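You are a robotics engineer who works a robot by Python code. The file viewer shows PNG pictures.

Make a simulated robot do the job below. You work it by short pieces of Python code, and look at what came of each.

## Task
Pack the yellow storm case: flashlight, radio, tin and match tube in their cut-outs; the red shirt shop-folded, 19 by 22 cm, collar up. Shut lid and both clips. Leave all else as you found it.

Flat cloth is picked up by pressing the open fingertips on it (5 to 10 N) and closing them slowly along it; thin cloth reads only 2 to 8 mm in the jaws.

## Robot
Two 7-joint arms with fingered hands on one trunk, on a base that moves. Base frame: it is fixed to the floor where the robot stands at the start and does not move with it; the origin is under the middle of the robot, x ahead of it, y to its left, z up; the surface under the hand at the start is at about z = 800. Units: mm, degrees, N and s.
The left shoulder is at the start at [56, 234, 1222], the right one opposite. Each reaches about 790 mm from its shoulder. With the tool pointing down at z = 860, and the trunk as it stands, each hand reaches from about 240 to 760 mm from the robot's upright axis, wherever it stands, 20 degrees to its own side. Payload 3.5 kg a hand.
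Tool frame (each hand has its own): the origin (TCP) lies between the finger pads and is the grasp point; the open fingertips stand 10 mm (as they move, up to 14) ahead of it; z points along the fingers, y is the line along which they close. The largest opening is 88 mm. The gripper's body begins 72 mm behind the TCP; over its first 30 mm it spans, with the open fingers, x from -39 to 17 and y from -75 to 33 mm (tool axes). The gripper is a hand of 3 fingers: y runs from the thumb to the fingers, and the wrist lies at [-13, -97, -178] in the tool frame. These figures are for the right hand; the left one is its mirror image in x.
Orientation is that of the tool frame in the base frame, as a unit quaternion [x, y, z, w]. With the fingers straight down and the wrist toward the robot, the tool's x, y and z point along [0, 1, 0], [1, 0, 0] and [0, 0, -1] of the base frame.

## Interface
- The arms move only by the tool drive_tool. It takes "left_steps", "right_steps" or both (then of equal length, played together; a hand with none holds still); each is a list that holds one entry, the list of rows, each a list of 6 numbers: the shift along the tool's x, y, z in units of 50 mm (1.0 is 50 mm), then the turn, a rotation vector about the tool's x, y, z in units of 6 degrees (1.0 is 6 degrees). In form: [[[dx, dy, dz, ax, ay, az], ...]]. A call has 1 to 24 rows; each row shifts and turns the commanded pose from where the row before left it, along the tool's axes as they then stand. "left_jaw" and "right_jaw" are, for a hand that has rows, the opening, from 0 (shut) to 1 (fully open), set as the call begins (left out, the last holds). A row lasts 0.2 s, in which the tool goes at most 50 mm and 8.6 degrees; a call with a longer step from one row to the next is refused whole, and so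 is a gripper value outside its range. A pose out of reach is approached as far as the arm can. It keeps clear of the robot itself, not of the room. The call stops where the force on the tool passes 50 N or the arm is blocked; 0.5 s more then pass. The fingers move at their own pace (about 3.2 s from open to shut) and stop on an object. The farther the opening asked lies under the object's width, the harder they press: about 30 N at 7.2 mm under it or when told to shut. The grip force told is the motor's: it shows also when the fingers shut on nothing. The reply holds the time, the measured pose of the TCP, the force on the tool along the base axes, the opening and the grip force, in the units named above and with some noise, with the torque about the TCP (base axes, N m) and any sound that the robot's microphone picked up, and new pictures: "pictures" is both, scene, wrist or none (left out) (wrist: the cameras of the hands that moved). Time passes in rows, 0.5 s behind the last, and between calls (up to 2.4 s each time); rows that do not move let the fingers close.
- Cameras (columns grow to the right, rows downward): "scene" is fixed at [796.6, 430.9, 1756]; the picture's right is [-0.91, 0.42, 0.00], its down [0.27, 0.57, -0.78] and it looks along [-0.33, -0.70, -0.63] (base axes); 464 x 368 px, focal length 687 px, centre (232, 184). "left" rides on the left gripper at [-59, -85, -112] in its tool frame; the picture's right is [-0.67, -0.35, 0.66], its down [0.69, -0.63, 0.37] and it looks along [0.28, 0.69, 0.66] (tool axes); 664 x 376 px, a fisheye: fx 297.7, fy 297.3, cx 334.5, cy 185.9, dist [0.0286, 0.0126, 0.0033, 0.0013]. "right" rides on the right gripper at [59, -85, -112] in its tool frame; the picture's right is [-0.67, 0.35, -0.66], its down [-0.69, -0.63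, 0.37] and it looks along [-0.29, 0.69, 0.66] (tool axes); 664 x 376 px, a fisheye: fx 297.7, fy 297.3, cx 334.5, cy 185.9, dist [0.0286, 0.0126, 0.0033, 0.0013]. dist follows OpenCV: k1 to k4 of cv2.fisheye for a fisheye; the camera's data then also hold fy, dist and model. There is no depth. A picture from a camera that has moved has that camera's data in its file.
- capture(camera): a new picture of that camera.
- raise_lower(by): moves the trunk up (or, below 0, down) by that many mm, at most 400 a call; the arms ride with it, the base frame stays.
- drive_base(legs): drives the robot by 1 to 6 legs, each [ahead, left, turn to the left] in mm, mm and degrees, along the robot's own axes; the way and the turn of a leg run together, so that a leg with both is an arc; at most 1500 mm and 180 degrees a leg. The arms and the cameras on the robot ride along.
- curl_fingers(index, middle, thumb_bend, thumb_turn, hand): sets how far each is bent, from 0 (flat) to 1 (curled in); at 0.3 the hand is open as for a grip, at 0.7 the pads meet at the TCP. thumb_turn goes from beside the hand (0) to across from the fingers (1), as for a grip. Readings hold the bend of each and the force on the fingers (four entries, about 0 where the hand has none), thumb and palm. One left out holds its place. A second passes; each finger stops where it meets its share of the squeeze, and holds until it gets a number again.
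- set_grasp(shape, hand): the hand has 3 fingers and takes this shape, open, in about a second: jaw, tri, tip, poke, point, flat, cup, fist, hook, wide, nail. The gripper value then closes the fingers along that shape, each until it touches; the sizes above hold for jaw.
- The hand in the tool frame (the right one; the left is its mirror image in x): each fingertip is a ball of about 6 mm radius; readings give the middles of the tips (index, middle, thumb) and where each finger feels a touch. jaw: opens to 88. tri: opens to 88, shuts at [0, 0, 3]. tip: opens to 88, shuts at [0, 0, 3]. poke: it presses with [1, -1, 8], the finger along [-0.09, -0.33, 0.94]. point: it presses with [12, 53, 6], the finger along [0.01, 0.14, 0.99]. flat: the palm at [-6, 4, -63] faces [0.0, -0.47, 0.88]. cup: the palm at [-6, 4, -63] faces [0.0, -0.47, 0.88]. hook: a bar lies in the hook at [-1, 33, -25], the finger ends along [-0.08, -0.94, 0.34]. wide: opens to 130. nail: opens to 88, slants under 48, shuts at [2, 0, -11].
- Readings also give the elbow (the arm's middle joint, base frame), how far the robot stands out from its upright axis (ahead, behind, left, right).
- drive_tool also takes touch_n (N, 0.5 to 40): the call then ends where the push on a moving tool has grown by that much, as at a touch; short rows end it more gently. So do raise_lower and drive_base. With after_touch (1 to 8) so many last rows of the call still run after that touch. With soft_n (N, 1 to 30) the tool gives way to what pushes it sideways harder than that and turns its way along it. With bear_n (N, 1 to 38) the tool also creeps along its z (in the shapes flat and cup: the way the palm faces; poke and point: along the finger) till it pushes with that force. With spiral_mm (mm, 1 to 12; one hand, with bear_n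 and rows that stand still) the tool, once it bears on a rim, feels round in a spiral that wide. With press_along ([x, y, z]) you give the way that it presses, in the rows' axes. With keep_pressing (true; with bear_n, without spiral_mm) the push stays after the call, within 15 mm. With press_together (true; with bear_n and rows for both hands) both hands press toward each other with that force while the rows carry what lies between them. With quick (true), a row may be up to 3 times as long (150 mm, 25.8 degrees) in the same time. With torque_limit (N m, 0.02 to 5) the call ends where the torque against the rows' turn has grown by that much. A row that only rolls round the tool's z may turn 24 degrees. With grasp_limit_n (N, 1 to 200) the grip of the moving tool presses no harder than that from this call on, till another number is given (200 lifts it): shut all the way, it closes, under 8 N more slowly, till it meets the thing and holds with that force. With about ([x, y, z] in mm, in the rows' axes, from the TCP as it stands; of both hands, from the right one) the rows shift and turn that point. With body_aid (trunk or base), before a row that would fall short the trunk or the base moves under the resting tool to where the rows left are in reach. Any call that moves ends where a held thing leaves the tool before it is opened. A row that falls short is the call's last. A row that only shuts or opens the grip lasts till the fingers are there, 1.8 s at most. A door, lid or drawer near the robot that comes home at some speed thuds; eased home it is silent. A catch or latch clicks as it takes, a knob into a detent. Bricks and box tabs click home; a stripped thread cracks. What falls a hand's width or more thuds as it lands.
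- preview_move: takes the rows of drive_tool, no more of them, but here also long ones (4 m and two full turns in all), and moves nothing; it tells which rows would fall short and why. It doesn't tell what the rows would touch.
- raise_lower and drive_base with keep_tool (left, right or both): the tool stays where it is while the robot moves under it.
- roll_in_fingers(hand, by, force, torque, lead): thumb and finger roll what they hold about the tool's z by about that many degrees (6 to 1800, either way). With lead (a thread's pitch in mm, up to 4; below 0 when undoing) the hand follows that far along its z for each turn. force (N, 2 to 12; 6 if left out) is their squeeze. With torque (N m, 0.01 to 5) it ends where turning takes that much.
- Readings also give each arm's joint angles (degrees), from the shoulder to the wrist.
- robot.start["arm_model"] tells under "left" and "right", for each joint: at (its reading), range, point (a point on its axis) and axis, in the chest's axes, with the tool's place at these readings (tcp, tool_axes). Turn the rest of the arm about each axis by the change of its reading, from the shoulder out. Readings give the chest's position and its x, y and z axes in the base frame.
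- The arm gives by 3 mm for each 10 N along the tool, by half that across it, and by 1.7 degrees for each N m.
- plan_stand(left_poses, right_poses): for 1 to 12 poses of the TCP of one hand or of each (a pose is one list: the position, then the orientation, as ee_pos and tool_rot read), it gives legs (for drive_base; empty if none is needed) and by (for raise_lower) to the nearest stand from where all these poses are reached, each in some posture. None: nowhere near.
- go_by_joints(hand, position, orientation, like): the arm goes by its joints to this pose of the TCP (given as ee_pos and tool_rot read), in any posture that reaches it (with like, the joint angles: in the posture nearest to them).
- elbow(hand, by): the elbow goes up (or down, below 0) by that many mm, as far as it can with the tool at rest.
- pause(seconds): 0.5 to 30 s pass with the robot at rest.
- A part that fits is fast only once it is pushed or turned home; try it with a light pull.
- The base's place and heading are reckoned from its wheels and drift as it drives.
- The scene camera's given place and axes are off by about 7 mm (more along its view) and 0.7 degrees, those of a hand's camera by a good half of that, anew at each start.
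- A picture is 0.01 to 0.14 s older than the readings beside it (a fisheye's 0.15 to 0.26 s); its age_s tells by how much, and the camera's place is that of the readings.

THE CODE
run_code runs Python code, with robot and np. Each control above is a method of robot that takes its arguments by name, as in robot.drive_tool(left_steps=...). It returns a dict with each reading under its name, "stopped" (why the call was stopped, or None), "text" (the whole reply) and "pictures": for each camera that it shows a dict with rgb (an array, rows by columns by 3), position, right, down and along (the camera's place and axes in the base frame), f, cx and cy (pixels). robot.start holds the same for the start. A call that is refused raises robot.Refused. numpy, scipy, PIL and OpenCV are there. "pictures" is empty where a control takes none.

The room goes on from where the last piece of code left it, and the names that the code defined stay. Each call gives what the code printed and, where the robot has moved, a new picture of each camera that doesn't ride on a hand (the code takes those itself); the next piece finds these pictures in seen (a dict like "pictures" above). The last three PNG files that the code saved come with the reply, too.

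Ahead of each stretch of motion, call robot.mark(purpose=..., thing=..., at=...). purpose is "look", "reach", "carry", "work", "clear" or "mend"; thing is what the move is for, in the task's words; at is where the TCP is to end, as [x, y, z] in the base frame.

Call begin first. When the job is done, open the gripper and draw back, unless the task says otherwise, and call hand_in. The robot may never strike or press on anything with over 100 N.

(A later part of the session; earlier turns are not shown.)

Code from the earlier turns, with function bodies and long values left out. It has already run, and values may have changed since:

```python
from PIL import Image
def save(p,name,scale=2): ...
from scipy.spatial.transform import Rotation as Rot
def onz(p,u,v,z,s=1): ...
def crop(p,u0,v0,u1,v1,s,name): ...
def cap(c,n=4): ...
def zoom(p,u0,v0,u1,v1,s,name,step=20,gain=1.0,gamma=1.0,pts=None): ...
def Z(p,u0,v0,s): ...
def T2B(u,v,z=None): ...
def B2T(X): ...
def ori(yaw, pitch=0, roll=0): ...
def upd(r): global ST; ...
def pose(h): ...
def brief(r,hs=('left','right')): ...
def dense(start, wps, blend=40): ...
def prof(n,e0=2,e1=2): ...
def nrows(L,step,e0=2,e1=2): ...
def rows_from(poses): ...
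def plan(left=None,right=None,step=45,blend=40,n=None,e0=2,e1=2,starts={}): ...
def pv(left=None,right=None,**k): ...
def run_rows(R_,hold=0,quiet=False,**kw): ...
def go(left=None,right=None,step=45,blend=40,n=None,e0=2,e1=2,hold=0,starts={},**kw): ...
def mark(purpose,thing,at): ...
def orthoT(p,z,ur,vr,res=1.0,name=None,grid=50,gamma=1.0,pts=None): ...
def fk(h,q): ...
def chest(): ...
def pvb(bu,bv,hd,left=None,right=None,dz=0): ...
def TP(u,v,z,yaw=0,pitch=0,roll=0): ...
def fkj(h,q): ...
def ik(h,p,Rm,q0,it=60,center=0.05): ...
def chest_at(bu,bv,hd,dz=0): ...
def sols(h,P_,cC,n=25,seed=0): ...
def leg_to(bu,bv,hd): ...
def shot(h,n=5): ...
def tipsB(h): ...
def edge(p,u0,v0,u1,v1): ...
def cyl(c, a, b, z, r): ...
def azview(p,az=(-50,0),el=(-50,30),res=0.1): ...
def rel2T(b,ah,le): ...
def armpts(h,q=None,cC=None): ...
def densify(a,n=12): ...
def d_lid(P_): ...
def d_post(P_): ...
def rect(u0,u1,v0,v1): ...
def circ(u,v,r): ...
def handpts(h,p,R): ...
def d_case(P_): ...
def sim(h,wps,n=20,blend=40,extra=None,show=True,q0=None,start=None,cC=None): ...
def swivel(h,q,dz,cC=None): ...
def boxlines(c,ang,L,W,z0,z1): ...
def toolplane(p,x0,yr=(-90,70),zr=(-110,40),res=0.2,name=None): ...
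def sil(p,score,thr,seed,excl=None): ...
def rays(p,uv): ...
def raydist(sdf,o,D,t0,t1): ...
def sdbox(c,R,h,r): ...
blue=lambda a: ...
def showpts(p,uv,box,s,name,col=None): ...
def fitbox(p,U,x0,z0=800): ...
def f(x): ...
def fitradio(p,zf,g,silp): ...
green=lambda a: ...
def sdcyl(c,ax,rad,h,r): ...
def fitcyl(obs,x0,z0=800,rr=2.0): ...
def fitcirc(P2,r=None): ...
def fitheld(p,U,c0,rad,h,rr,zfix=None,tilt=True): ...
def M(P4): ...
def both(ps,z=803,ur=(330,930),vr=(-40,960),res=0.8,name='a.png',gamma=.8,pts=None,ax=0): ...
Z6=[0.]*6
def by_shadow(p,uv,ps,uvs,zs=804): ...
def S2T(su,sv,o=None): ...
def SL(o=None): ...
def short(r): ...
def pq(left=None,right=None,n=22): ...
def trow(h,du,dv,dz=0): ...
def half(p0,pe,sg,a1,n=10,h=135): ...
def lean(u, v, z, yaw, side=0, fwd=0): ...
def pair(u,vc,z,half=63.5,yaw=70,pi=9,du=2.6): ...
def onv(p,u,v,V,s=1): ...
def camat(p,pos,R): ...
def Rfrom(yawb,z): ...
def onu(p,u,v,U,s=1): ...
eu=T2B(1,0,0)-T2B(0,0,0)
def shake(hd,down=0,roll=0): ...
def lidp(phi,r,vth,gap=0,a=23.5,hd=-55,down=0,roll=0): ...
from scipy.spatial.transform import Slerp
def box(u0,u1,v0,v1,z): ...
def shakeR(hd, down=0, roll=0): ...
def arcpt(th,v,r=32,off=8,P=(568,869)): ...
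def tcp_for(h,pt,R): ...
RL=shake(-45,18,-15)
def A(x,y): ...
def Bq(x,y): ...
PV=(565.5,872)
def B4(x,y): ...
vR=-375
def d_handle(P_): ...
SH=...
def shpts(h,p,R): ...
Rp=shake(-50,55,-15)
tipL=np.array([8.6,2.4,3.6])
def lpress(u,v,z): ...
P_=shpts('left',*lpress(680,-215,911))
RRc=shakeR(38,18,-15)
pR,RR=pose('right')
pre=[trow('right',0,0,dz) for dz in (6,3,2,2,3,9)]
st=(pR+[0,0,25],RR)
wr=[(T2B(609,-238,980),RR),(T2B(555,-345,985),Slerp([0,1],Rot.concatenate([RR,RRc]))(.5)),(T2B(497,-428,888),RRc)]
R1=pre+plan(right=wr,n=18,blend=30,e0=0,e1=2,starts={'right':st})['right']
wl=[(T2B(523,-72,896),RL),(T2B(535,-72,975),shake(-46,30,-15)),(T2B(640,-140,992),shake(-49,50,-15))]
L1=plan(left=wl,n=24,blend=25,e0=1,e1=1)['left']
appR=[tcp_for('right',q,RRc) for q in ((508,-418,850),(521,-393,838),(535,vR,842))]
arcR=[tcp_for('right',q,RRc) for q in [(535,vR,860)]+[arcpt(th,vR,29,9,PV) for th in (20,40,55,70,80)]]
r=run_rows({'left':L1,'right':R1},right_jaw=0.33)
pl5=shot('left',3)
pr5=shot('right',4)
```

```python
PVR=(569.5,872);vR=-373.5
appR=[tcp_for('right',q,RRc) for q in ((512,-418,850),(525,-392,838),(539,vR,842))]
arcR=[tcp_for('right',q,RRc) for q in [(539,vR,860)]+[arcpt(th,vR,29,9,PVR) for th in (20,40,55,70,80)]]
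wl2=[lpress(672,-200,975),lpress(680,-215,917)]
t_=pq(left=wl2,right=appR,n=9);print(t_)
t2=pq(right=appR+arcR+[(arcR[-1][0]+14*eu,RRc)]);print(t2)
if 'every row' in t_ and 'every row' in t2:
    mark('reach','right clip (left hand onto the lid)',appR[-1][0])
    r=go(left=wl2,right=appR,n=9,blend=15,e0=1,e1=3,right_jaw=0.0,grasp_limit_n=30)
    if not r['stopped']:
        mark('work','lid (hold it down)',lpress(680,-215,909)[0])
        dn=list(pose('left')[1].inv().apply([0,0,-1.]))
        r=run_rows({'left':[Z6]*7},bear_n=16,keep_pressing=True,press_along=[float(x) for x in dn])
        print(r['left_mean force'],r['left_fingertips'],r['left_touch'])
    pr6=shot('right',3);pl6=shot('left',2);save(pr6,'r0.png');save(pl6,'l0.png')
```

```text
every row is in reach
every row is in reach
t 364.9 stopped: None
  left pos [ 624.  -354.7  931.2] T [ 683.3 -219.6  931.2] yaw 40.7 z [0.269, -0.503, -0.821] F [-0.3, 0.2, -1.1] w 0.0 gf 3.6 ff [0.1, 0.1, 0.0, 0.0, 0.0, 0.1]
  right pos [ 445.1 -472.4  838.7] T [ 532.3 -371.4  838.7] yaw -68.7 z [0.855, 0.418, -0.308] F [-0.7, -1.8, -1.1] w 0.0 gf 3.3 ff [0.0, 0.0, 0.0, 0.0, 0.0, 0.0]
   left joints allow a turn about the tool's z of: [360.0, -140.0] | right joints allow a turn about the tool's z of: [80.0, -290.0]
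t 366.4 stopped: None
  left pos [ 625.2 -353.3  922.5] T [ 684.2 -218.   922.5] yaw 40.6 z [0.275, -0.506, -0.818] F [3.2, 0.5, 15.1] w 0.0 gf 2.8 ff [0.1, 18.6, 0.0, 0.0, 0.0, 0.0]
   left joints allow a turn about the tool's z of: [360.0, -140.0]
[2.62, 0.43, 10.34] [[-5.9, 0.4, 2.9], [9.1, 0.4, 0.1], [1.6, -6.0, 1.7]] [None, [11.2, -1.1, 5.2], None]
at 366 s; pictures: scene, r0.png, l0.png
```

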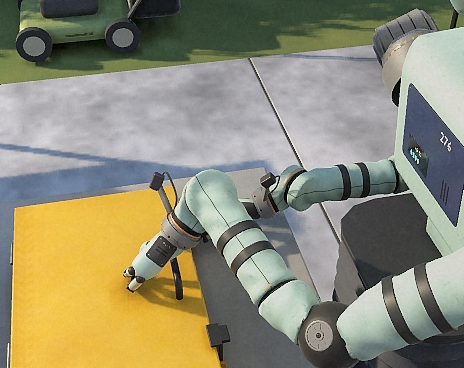

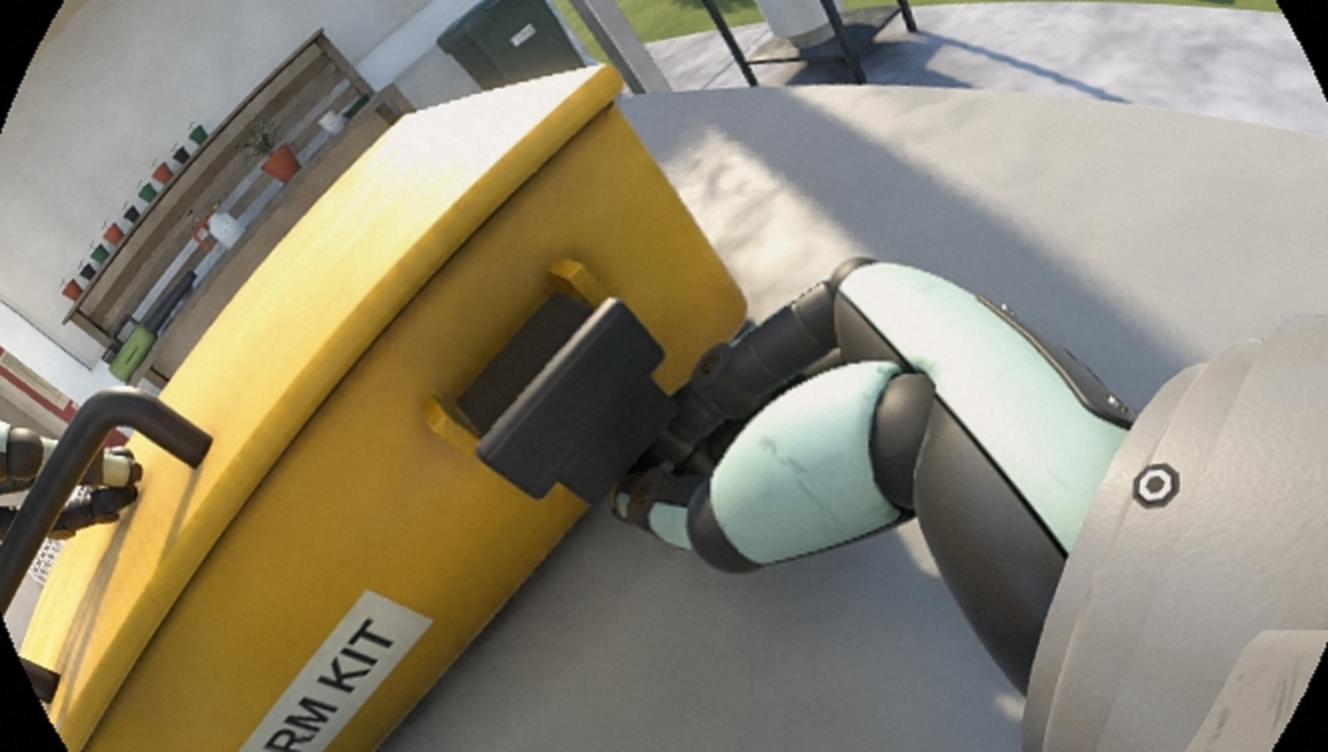

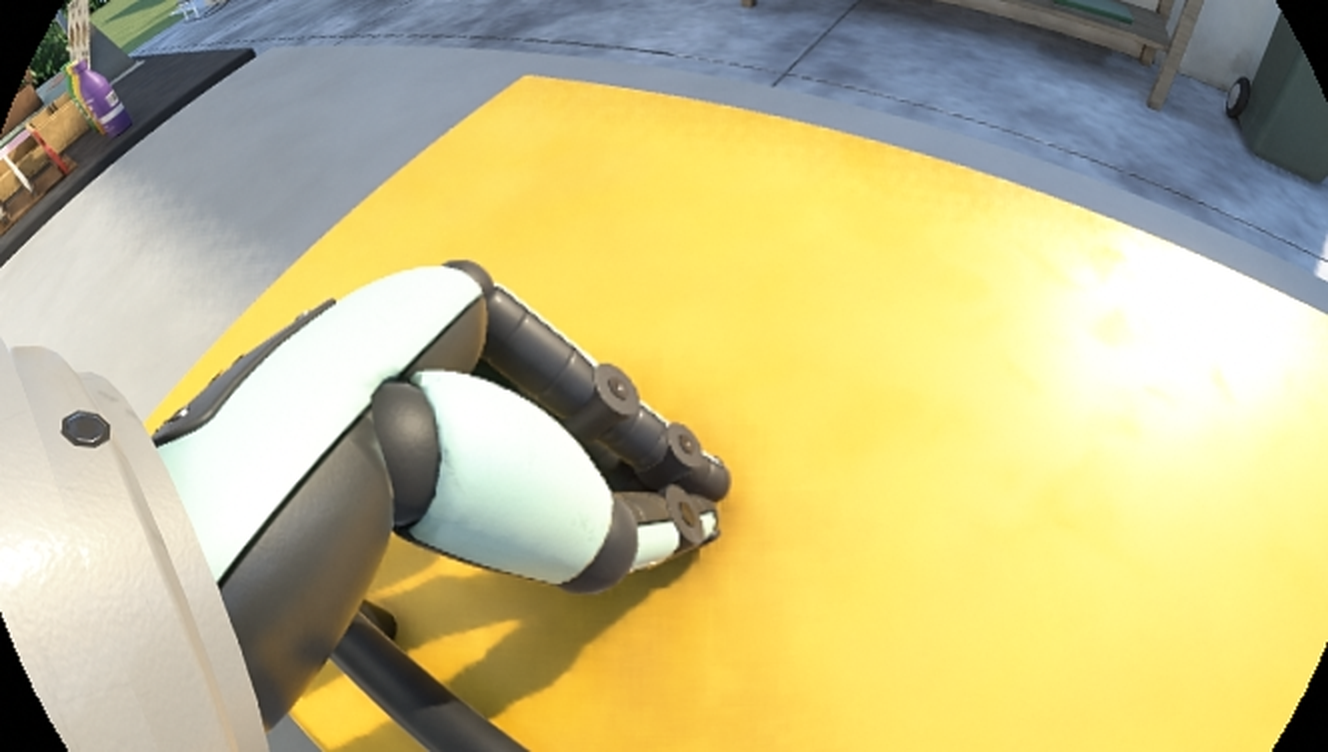

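```python
fin=(arcR[-1][0]+13*eu+[0,0,-.5],RRc)
print(B2T(fin[0]))
mark('work','right clip (swing it shut)',fin[0])
r=go(right=arcR+[fin],n=19,blend=6,e0=0,e1=3,touch_n=13)
print(r['right_fingertips'],r['right_touch'],r['left_wrist_force'])
pr7=shot('right',3);pl7=shot('left',2);save(pr7,'r0.png');save(pl7,'l0.png')
```

```text
[ 561.5 -371.1  895.6]
t 370.7 stopped: None
  right pos [ 469.1 -479.6  895.7] T [ 557.3 -373.5  895.7] yaw -68.3 z [0.852, 0.424, -0.307] F [-11.8, -2.0, -3.7] w 0.0 gf 2.3 ff [15.2, 0.0, 0.0, 0.0, 0.0, 0.0]
   right joints allow a turn about the tool's z of: [70.0, -300.0] | heard: click
[[5.2, -5.3, 1.0], [-10.5, 0.8, 2.2], [-3.1, -7.4, 0.8]] [[6.8, -3.3, 4.9], None, None] [4.8, 0.9, 15.1]
at 371 s; pictures: scene, r0.png, l0.png
```

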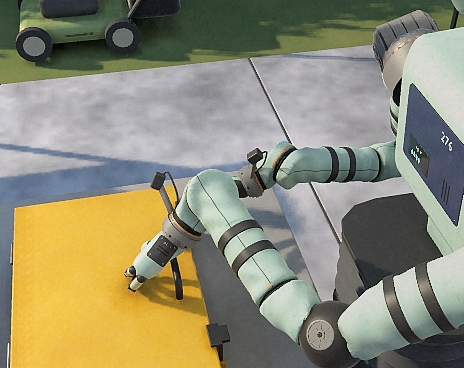

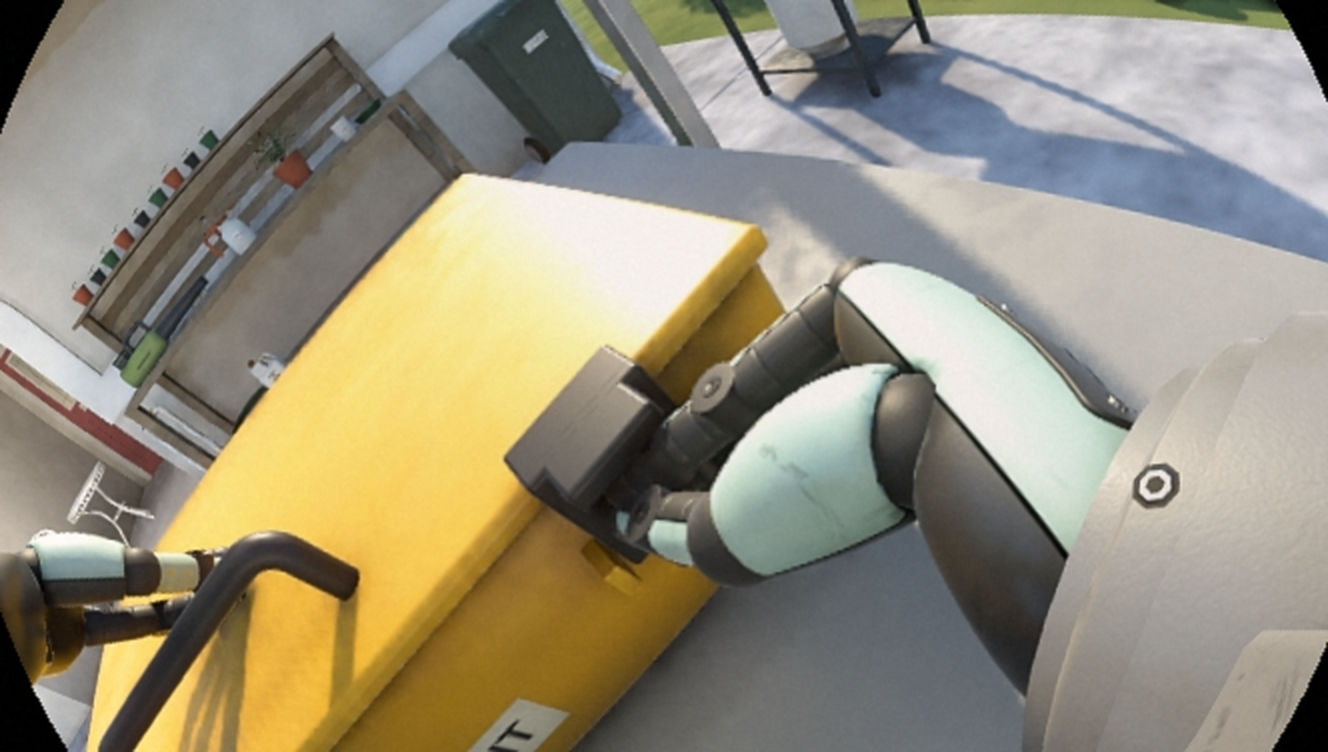

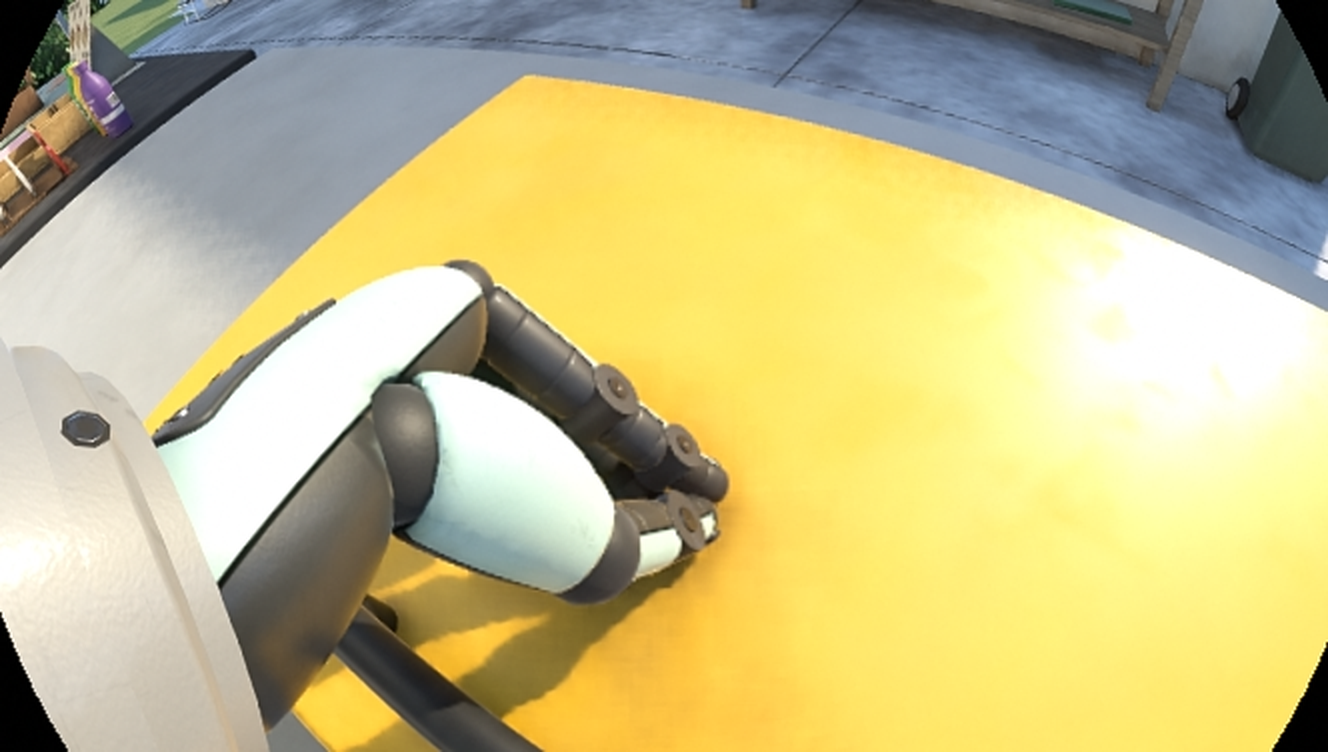

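```python
wr=[(T2B(520,-385,895),RRc),(T2B(465,-480,945),shakeR(38,25,-15))]
wl=[(T2B(678,-208,1000),Rp),(T2B(600,-70,1030),shake(-48,42,-15)),(T2B(540,70,1020),shake(-45,30,-15))]
t_=pq(left=wl,right=wr,n=14);print(t_)
_=sim('left',wl,n=4);_=sim('right',wr,n=4)
if 'every row' in t_:
    mark('clear','storm case',wr[-1][0])
    r=go(left=wl,right=wr,n=15,blend=30,e0=1,e1=3,hold=1,left_jaw=1.0,right_jaw=1.0)
    ps=cap('scene',5);pr8=shot('right',3);pl8=shot('left',3)
    zoom(ps,0,160,290,368,4,'s0.png',step=0,gamma=.8);save(pr8,'r0.png');save(pl8,'l0.png')
```

```text
left hand would fall short: row 12, 13, 14 (row 12: joint 4 at its end (1 is at the shoulder); short by 16.0 mm and 1.0 degrees; the last pose is in r
[ 683. -218.  923.] [ 56.   0. -49.  78. 142. 114. -90.] e0 elb [ 426.   43. 1023.] arm-lid 331 post 854 | hand-lid 173 case 4
[ 667. -189. 1002.] [  61.    8.  -48.   94.  139.  133. -101.] e0 elb [ 451.   78. 1049.] arm-lid 367 post 888 | hand-lid 205 case 82
[ 621. -107. 1022.] [  52.   24.  -47.  121.  135.  141. -100.] e0 elb [ 431.  170. 1030.] arm-lid 424 post 992 | hand-lid 255 case 100
[ 579.  -20. 1026.] [ 35.  35. -38. 140. 137. 133. -96.] e0 elb [358. 249. 995.] arm-lid 471 post 1095 | hand-lid 297 case 104
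[ 540.   70. 1020.] [  5.  41. -15. 144. 154. 103. -89.] e57 elb [212. 298. 967.] arm-lid 497 post 1193 | hand-lid 349 case 142
[ 557. -374.  896.] [-18.  11.  -5. 128.  10. -45. 114.] e0 elb [  85. -427.  919.] arm-lid 477 post 877 | hand-lid 303 case 0
[ 522. -388.  897.] [-25.  13.  -4. 132.  13. -42. 111.] e0 elb [  47. -431.  934.] arm-lid 512 post 903 | hand-lid 339 case 17
[ 501. -417.  912.] [-29.  17.   1. 137.  21. -45. 111.] e0 elb [  29. -454.  949.] arm-lid 533 post 909 | hand-lid 360 case 43
[ 483. -449.  928.] [-32.  22.   8. 140.  29. -47. 110.] e0 elb [  14. -479.  969.] arm-lid 553 post 913 | hand-lid 381 case 78
[ 465. -480.  945.] [-36.  27.  15. 142.  38. -49. 110.] e0 elb [  -2. -504.  993.] arm-lid 575 post 919 | hand-lid 406 case 117
at 371 s; pictures: scene
```

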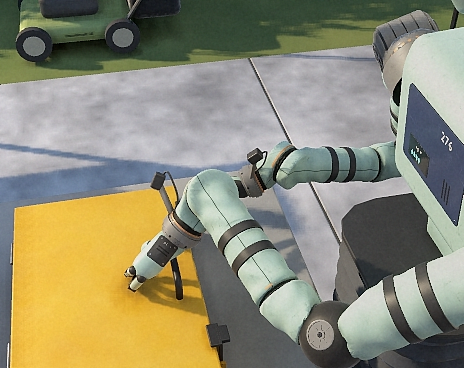

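```python
wr=[(T2B(520,-385,895),RRc),(T2B(485,-520,935),shakeR(42,20,-15))]
wl=[(T2B(678,-208,1000),Rp),(T2B(640,-50,1025),shake(-52,40,-10)),(T2B(610,110,1010),shake(-55,22,-5))]
t_=pq(left=wl,right=wr,n=14);print(t_)
_=sim('left',wl,n=4);_=sim('right',wr,n=4)
if 'every row' in t_:
    mark('clear','storm case',wr[-1][0])
    r=go(left=wl,right=wr,n=15,blend=30,e0=1,e1=3,hold=1,left_jaw=1.0,right_jaw=1.0)
    ps=cap('scene',5);pr8=shot('right',3);pl8=shot('left',3)
    zoom(ps,0,160,290,368,4,'s0.png',step=0,gamma=.8);save(pr8,'r0.png');save(pl8,'l0.png')
```

```text
left hand would fall short: row 13, 14 (row 13: the arm would meet the robot's body; short by 29.0 mm and 3.0 degrees; another posture of the arm reac
[ 683. -218.  923.] [ 56.   0. -49.  78. 142. 114. -90.] e0 elb [ 426.   43. 1023.] arm-lid 331 post 854 | hand-lid 173 case 4
[ 672. -184. 1002.] [  60.    9.  -47.   94.  140.  131. -101.] e0 elb [ 449.   83. 1046.] arm-lid 363 post 890 | hand-lid 199 case 83
[ 649.  -88. 1019.] [  45.   23.  -39.  119.  143.  123. -102.] e0 elb [ 404.  180. 1002.] arm-lid 397 post 996 | hand-lid 223 case 99
[ 629.   11. 1019.] [ 22.  33. -21. 132. 161.  95. -99.] e0 elb [302. 253. 963.] arm-lid 424 post 1103 | hand-lid 244 case 108
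[ 610.  110. 1010.] [ 16.  79. -35. 132. 164.  44. -31.] e4 elb [ 245.  397. 1134.] arm-lid 467 post 1208 | hand-lid 289 case 131
[ 557. -374.  896.] [-18.  11.  -5. 128.  10. -45. 114.] e0 elb [  85. -427.  919.] arm-lid 477 post 877 | hand-lid 303 case 0
[ 520. -393.  898.] [-26.  14.  -3. 132.  14. -41. 111.] e0 elb [  45. -437.  937.] arm-lid 514 post 903 | hand-lid 341 case 19
[ 507. -434.  910.] [-28.  22.   3. 133.  24. -39. 110.] e0 elb [  33. -480.  958.] arm-lid 528 post 896 | hand-lid 354 case 47
[ 496. -477.  922.] [-32.  31.  10. 132.  35. -35. 108.] e0 elb [  22. -524.  989.] arm-lid 543 post 890 | hand-lid 371 case 89
[ 485. -520.  935.] [-36.  41.  15. 130.  45. -28. 105.] e0 elb [  13. -564. 1032.] arm-lid 562 post 886 | hand-lid 392 case 131
at 371 s; pictures: scene
```

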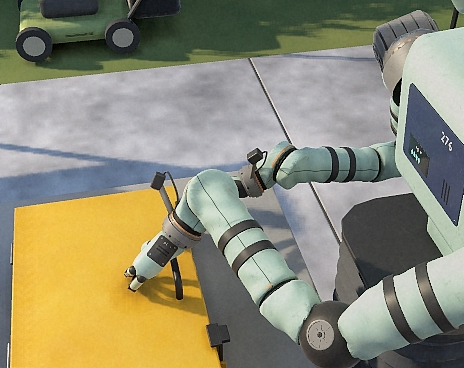

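```python
ok=None
for end in ((T2B(600,100,990),shake(-45,25,-20)),(T2B(620,80,1020),shake(-45,35,-20)),(T2B(630,40,1030),shake(-48,40,-20)),(T2B(640,-30,1050),shake(-50,45,-15))):
    wl=[(T2B(678,-208,1000),Rp),(T2B(640,-60,1025),shake(-48,42,-18)),end]
    t_=pq(left=wl,right=wr,n=14);print(B2T(end[0]),t_)
    if 'every row' in t_: ok=wl;break
if ok:
    _=sim('left',ok,n=4)
    mark('clear','storm case',wr[-1][0])
    r=go(left=ok,right=wr,n=15,blend=30,e0=1,e1=3,hold=1,left_jaw=1.0,right_jaw=1.0)
    ps=cap('scene',5);pr8=shot('right',3);pl8=shot('left',3)
    zoom(ps,0,160,290,368,4,'s0.png',step=0,gamma=.8);save(pr8,'r0.png');save(pl8,'l0.png')
```

```text
[600. 100. 990.] every row is in reach
[ 683. -218.  923.] [ 56.   0. -49.  78. 142. 114. -90.] e0 elb [ 426.   43. 1023.] arm-lid 331 post 854 | hand-lid 173 case 4
[ 672. -185. 1002.] [  61.    9.  -47.   94.  140.  133. -100.] e0 elb [ 451.   79. 1048.] arm-lid 363 post 888 | hand-lid 200 case 82
[ 648.  -91. 1020.] [  49.   23.  -41.  117.  139.  134. -100.] e0 elb [ 421.  170. 1018.] arm-lid 397 post 985 | hand-lid 229 case 96
[ 624.    5. 1011.] [ 27.  30. -26. 132. 147. 116. -95.] e0 elb [329. 233. 966.] arm-lid 425 post 1085 | hand-lid 253 case 94
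[600. 100. 990.] [  4.  29.  -5. 136. 164.  86. -92.] e14 elb [206. 251. 935.] arm-lid 466 post 1186 | hand-lid 300 case 115
t 375.2 stopped: None
  left pos [609.  -25.6 983.1] T [601.4  99.5 983.1] yaw 41.9 z [0.494, -0.758, -0.427] F [-0.5, -0.1, -0.3] w 80.1 gf 0.0 ff [0.1, 0.0, 0.0, 0.0, 0.0, 0.0]
  right pos [ 372.8 -606.6  934.7] T [ 489.  -517.5  934.7] yaw -65.4 z [0.815, 0.468, -0.342] F [0.4, -1.2, -0.6] w 84.6 gf 0.0 ff [0.1, 0.1, 0.1, 0.1, 0.0, 0.1]
   left joints allow a turn about the tool's z of: [0.0, -90.0] | right joints allow a turn about the tool's z of: [130.0, -360.0]
at 376 s; pictures: scene, s0.png, r0.png, l0.png
```

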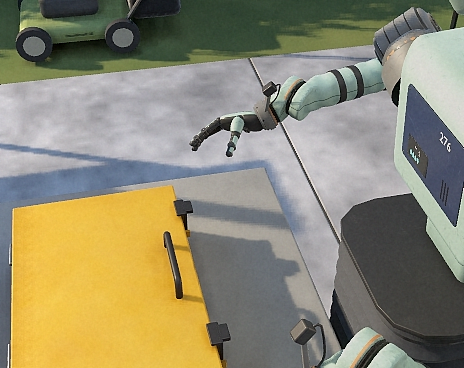

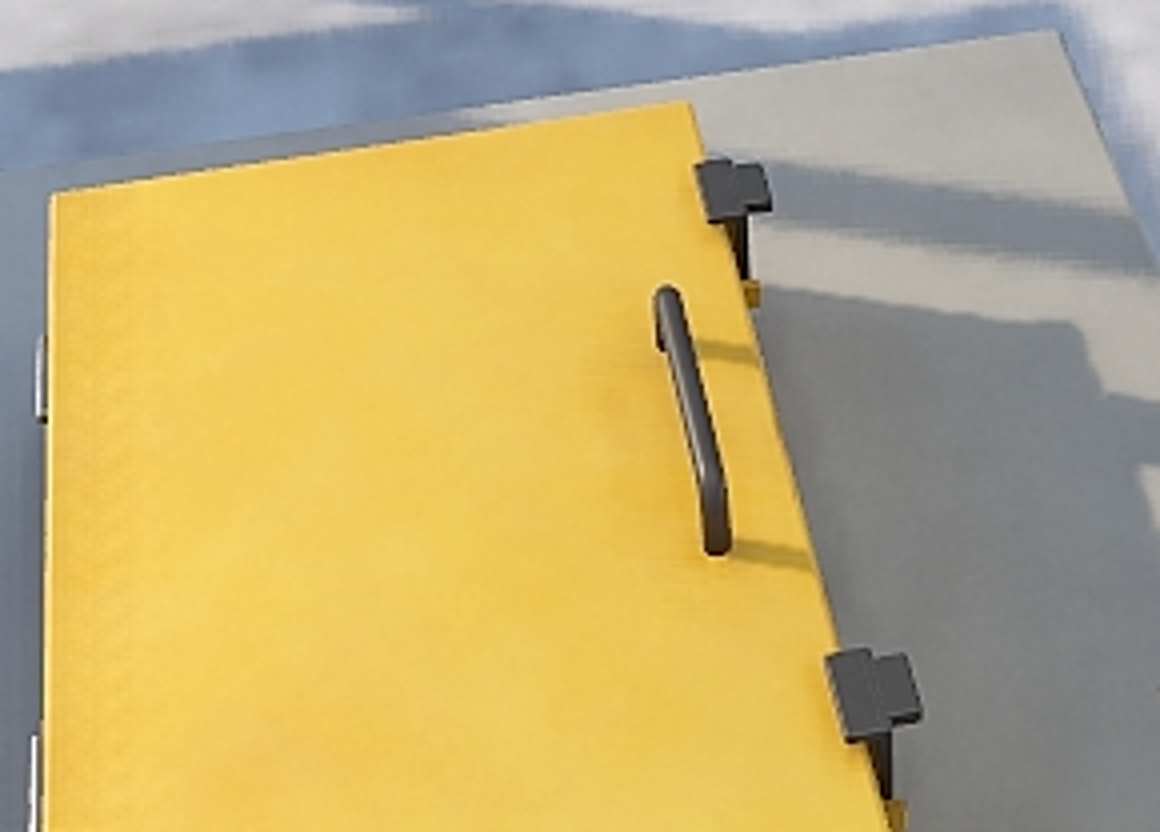

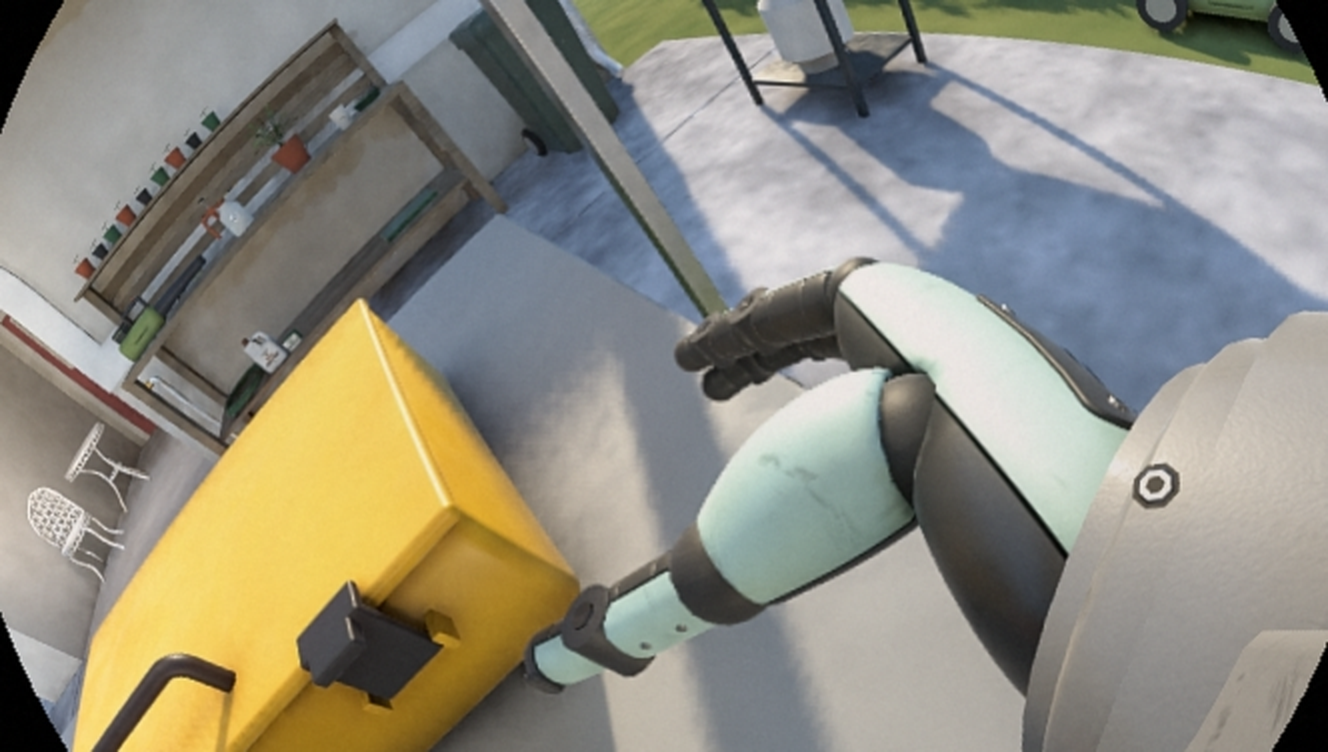

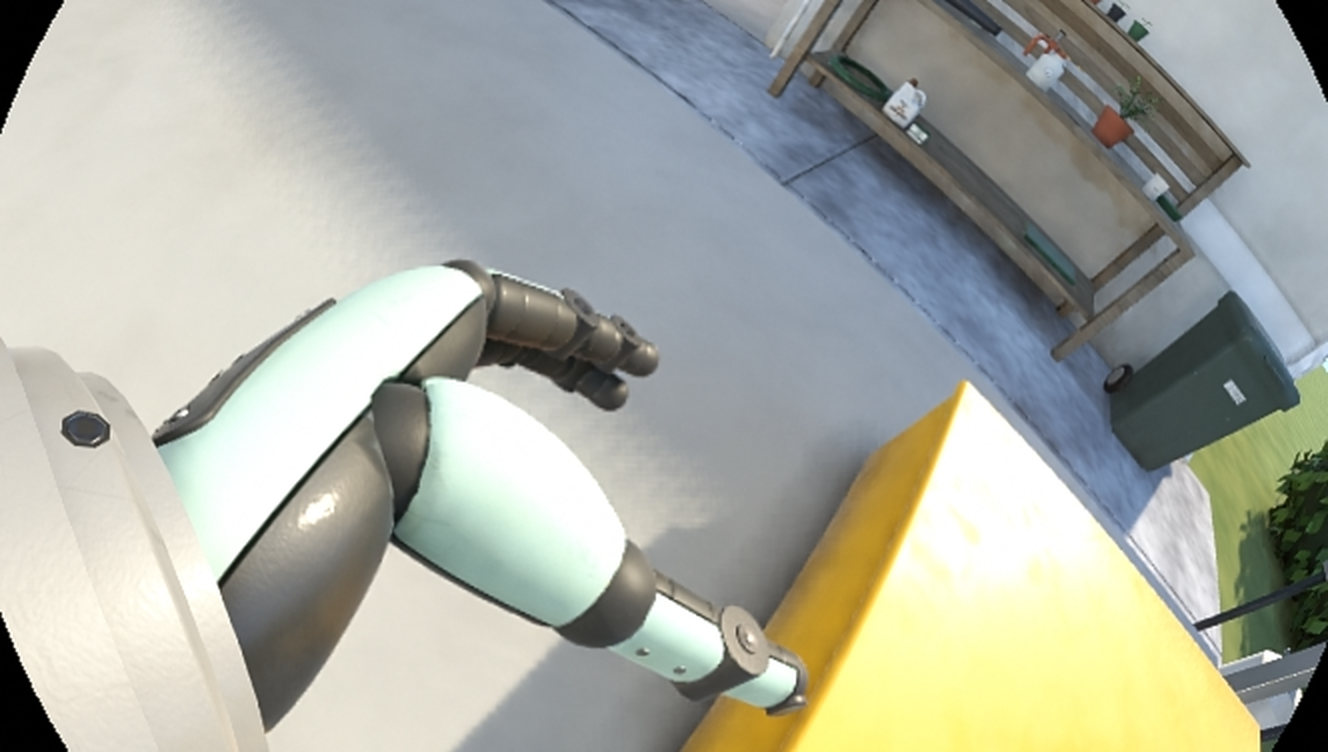

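```python
def clipw(pu,v0,v1):
    prof_=[(pu-3,868),(pu-3,917),(pu+12,917)]
    return [[T2B(u,v,z) for u,z in prof_] for v in (v0,v1)]
zoom(pr8,130,275,250,370,8,'a.png',gamma=.6,step=0,pts=clipw(569.5,-353,-393))
s0=np.asarray(robot.start['pictures']['scene']['rgb']);Image.fromarray(np.hstack([s0,ps['rgb']])).resize((1392,552),Image.BICUBIC).save('b.png')
```

```text
at 376 s; pictures: a.png, b.png
```

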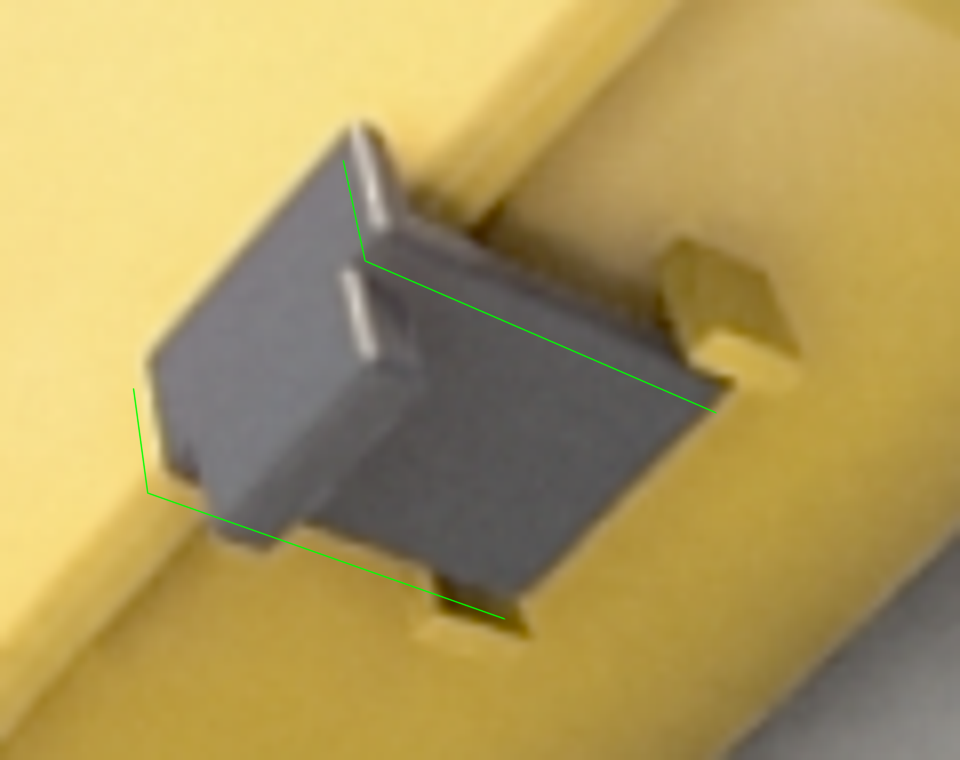

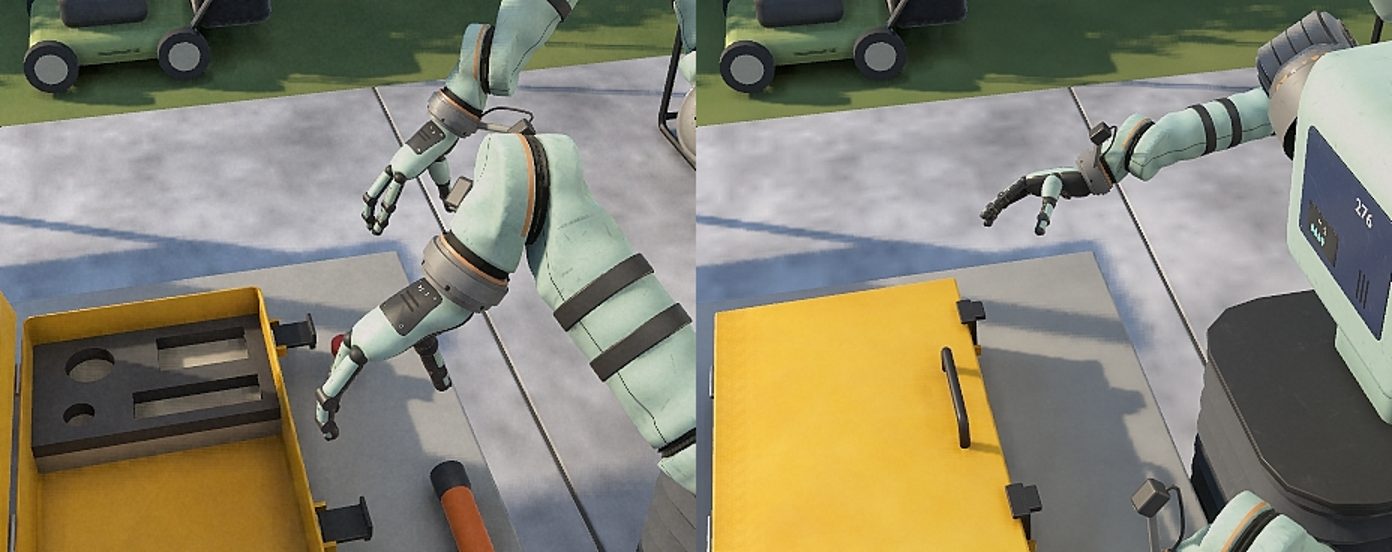

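Request:
hand_in()

```text
Handed in.
```

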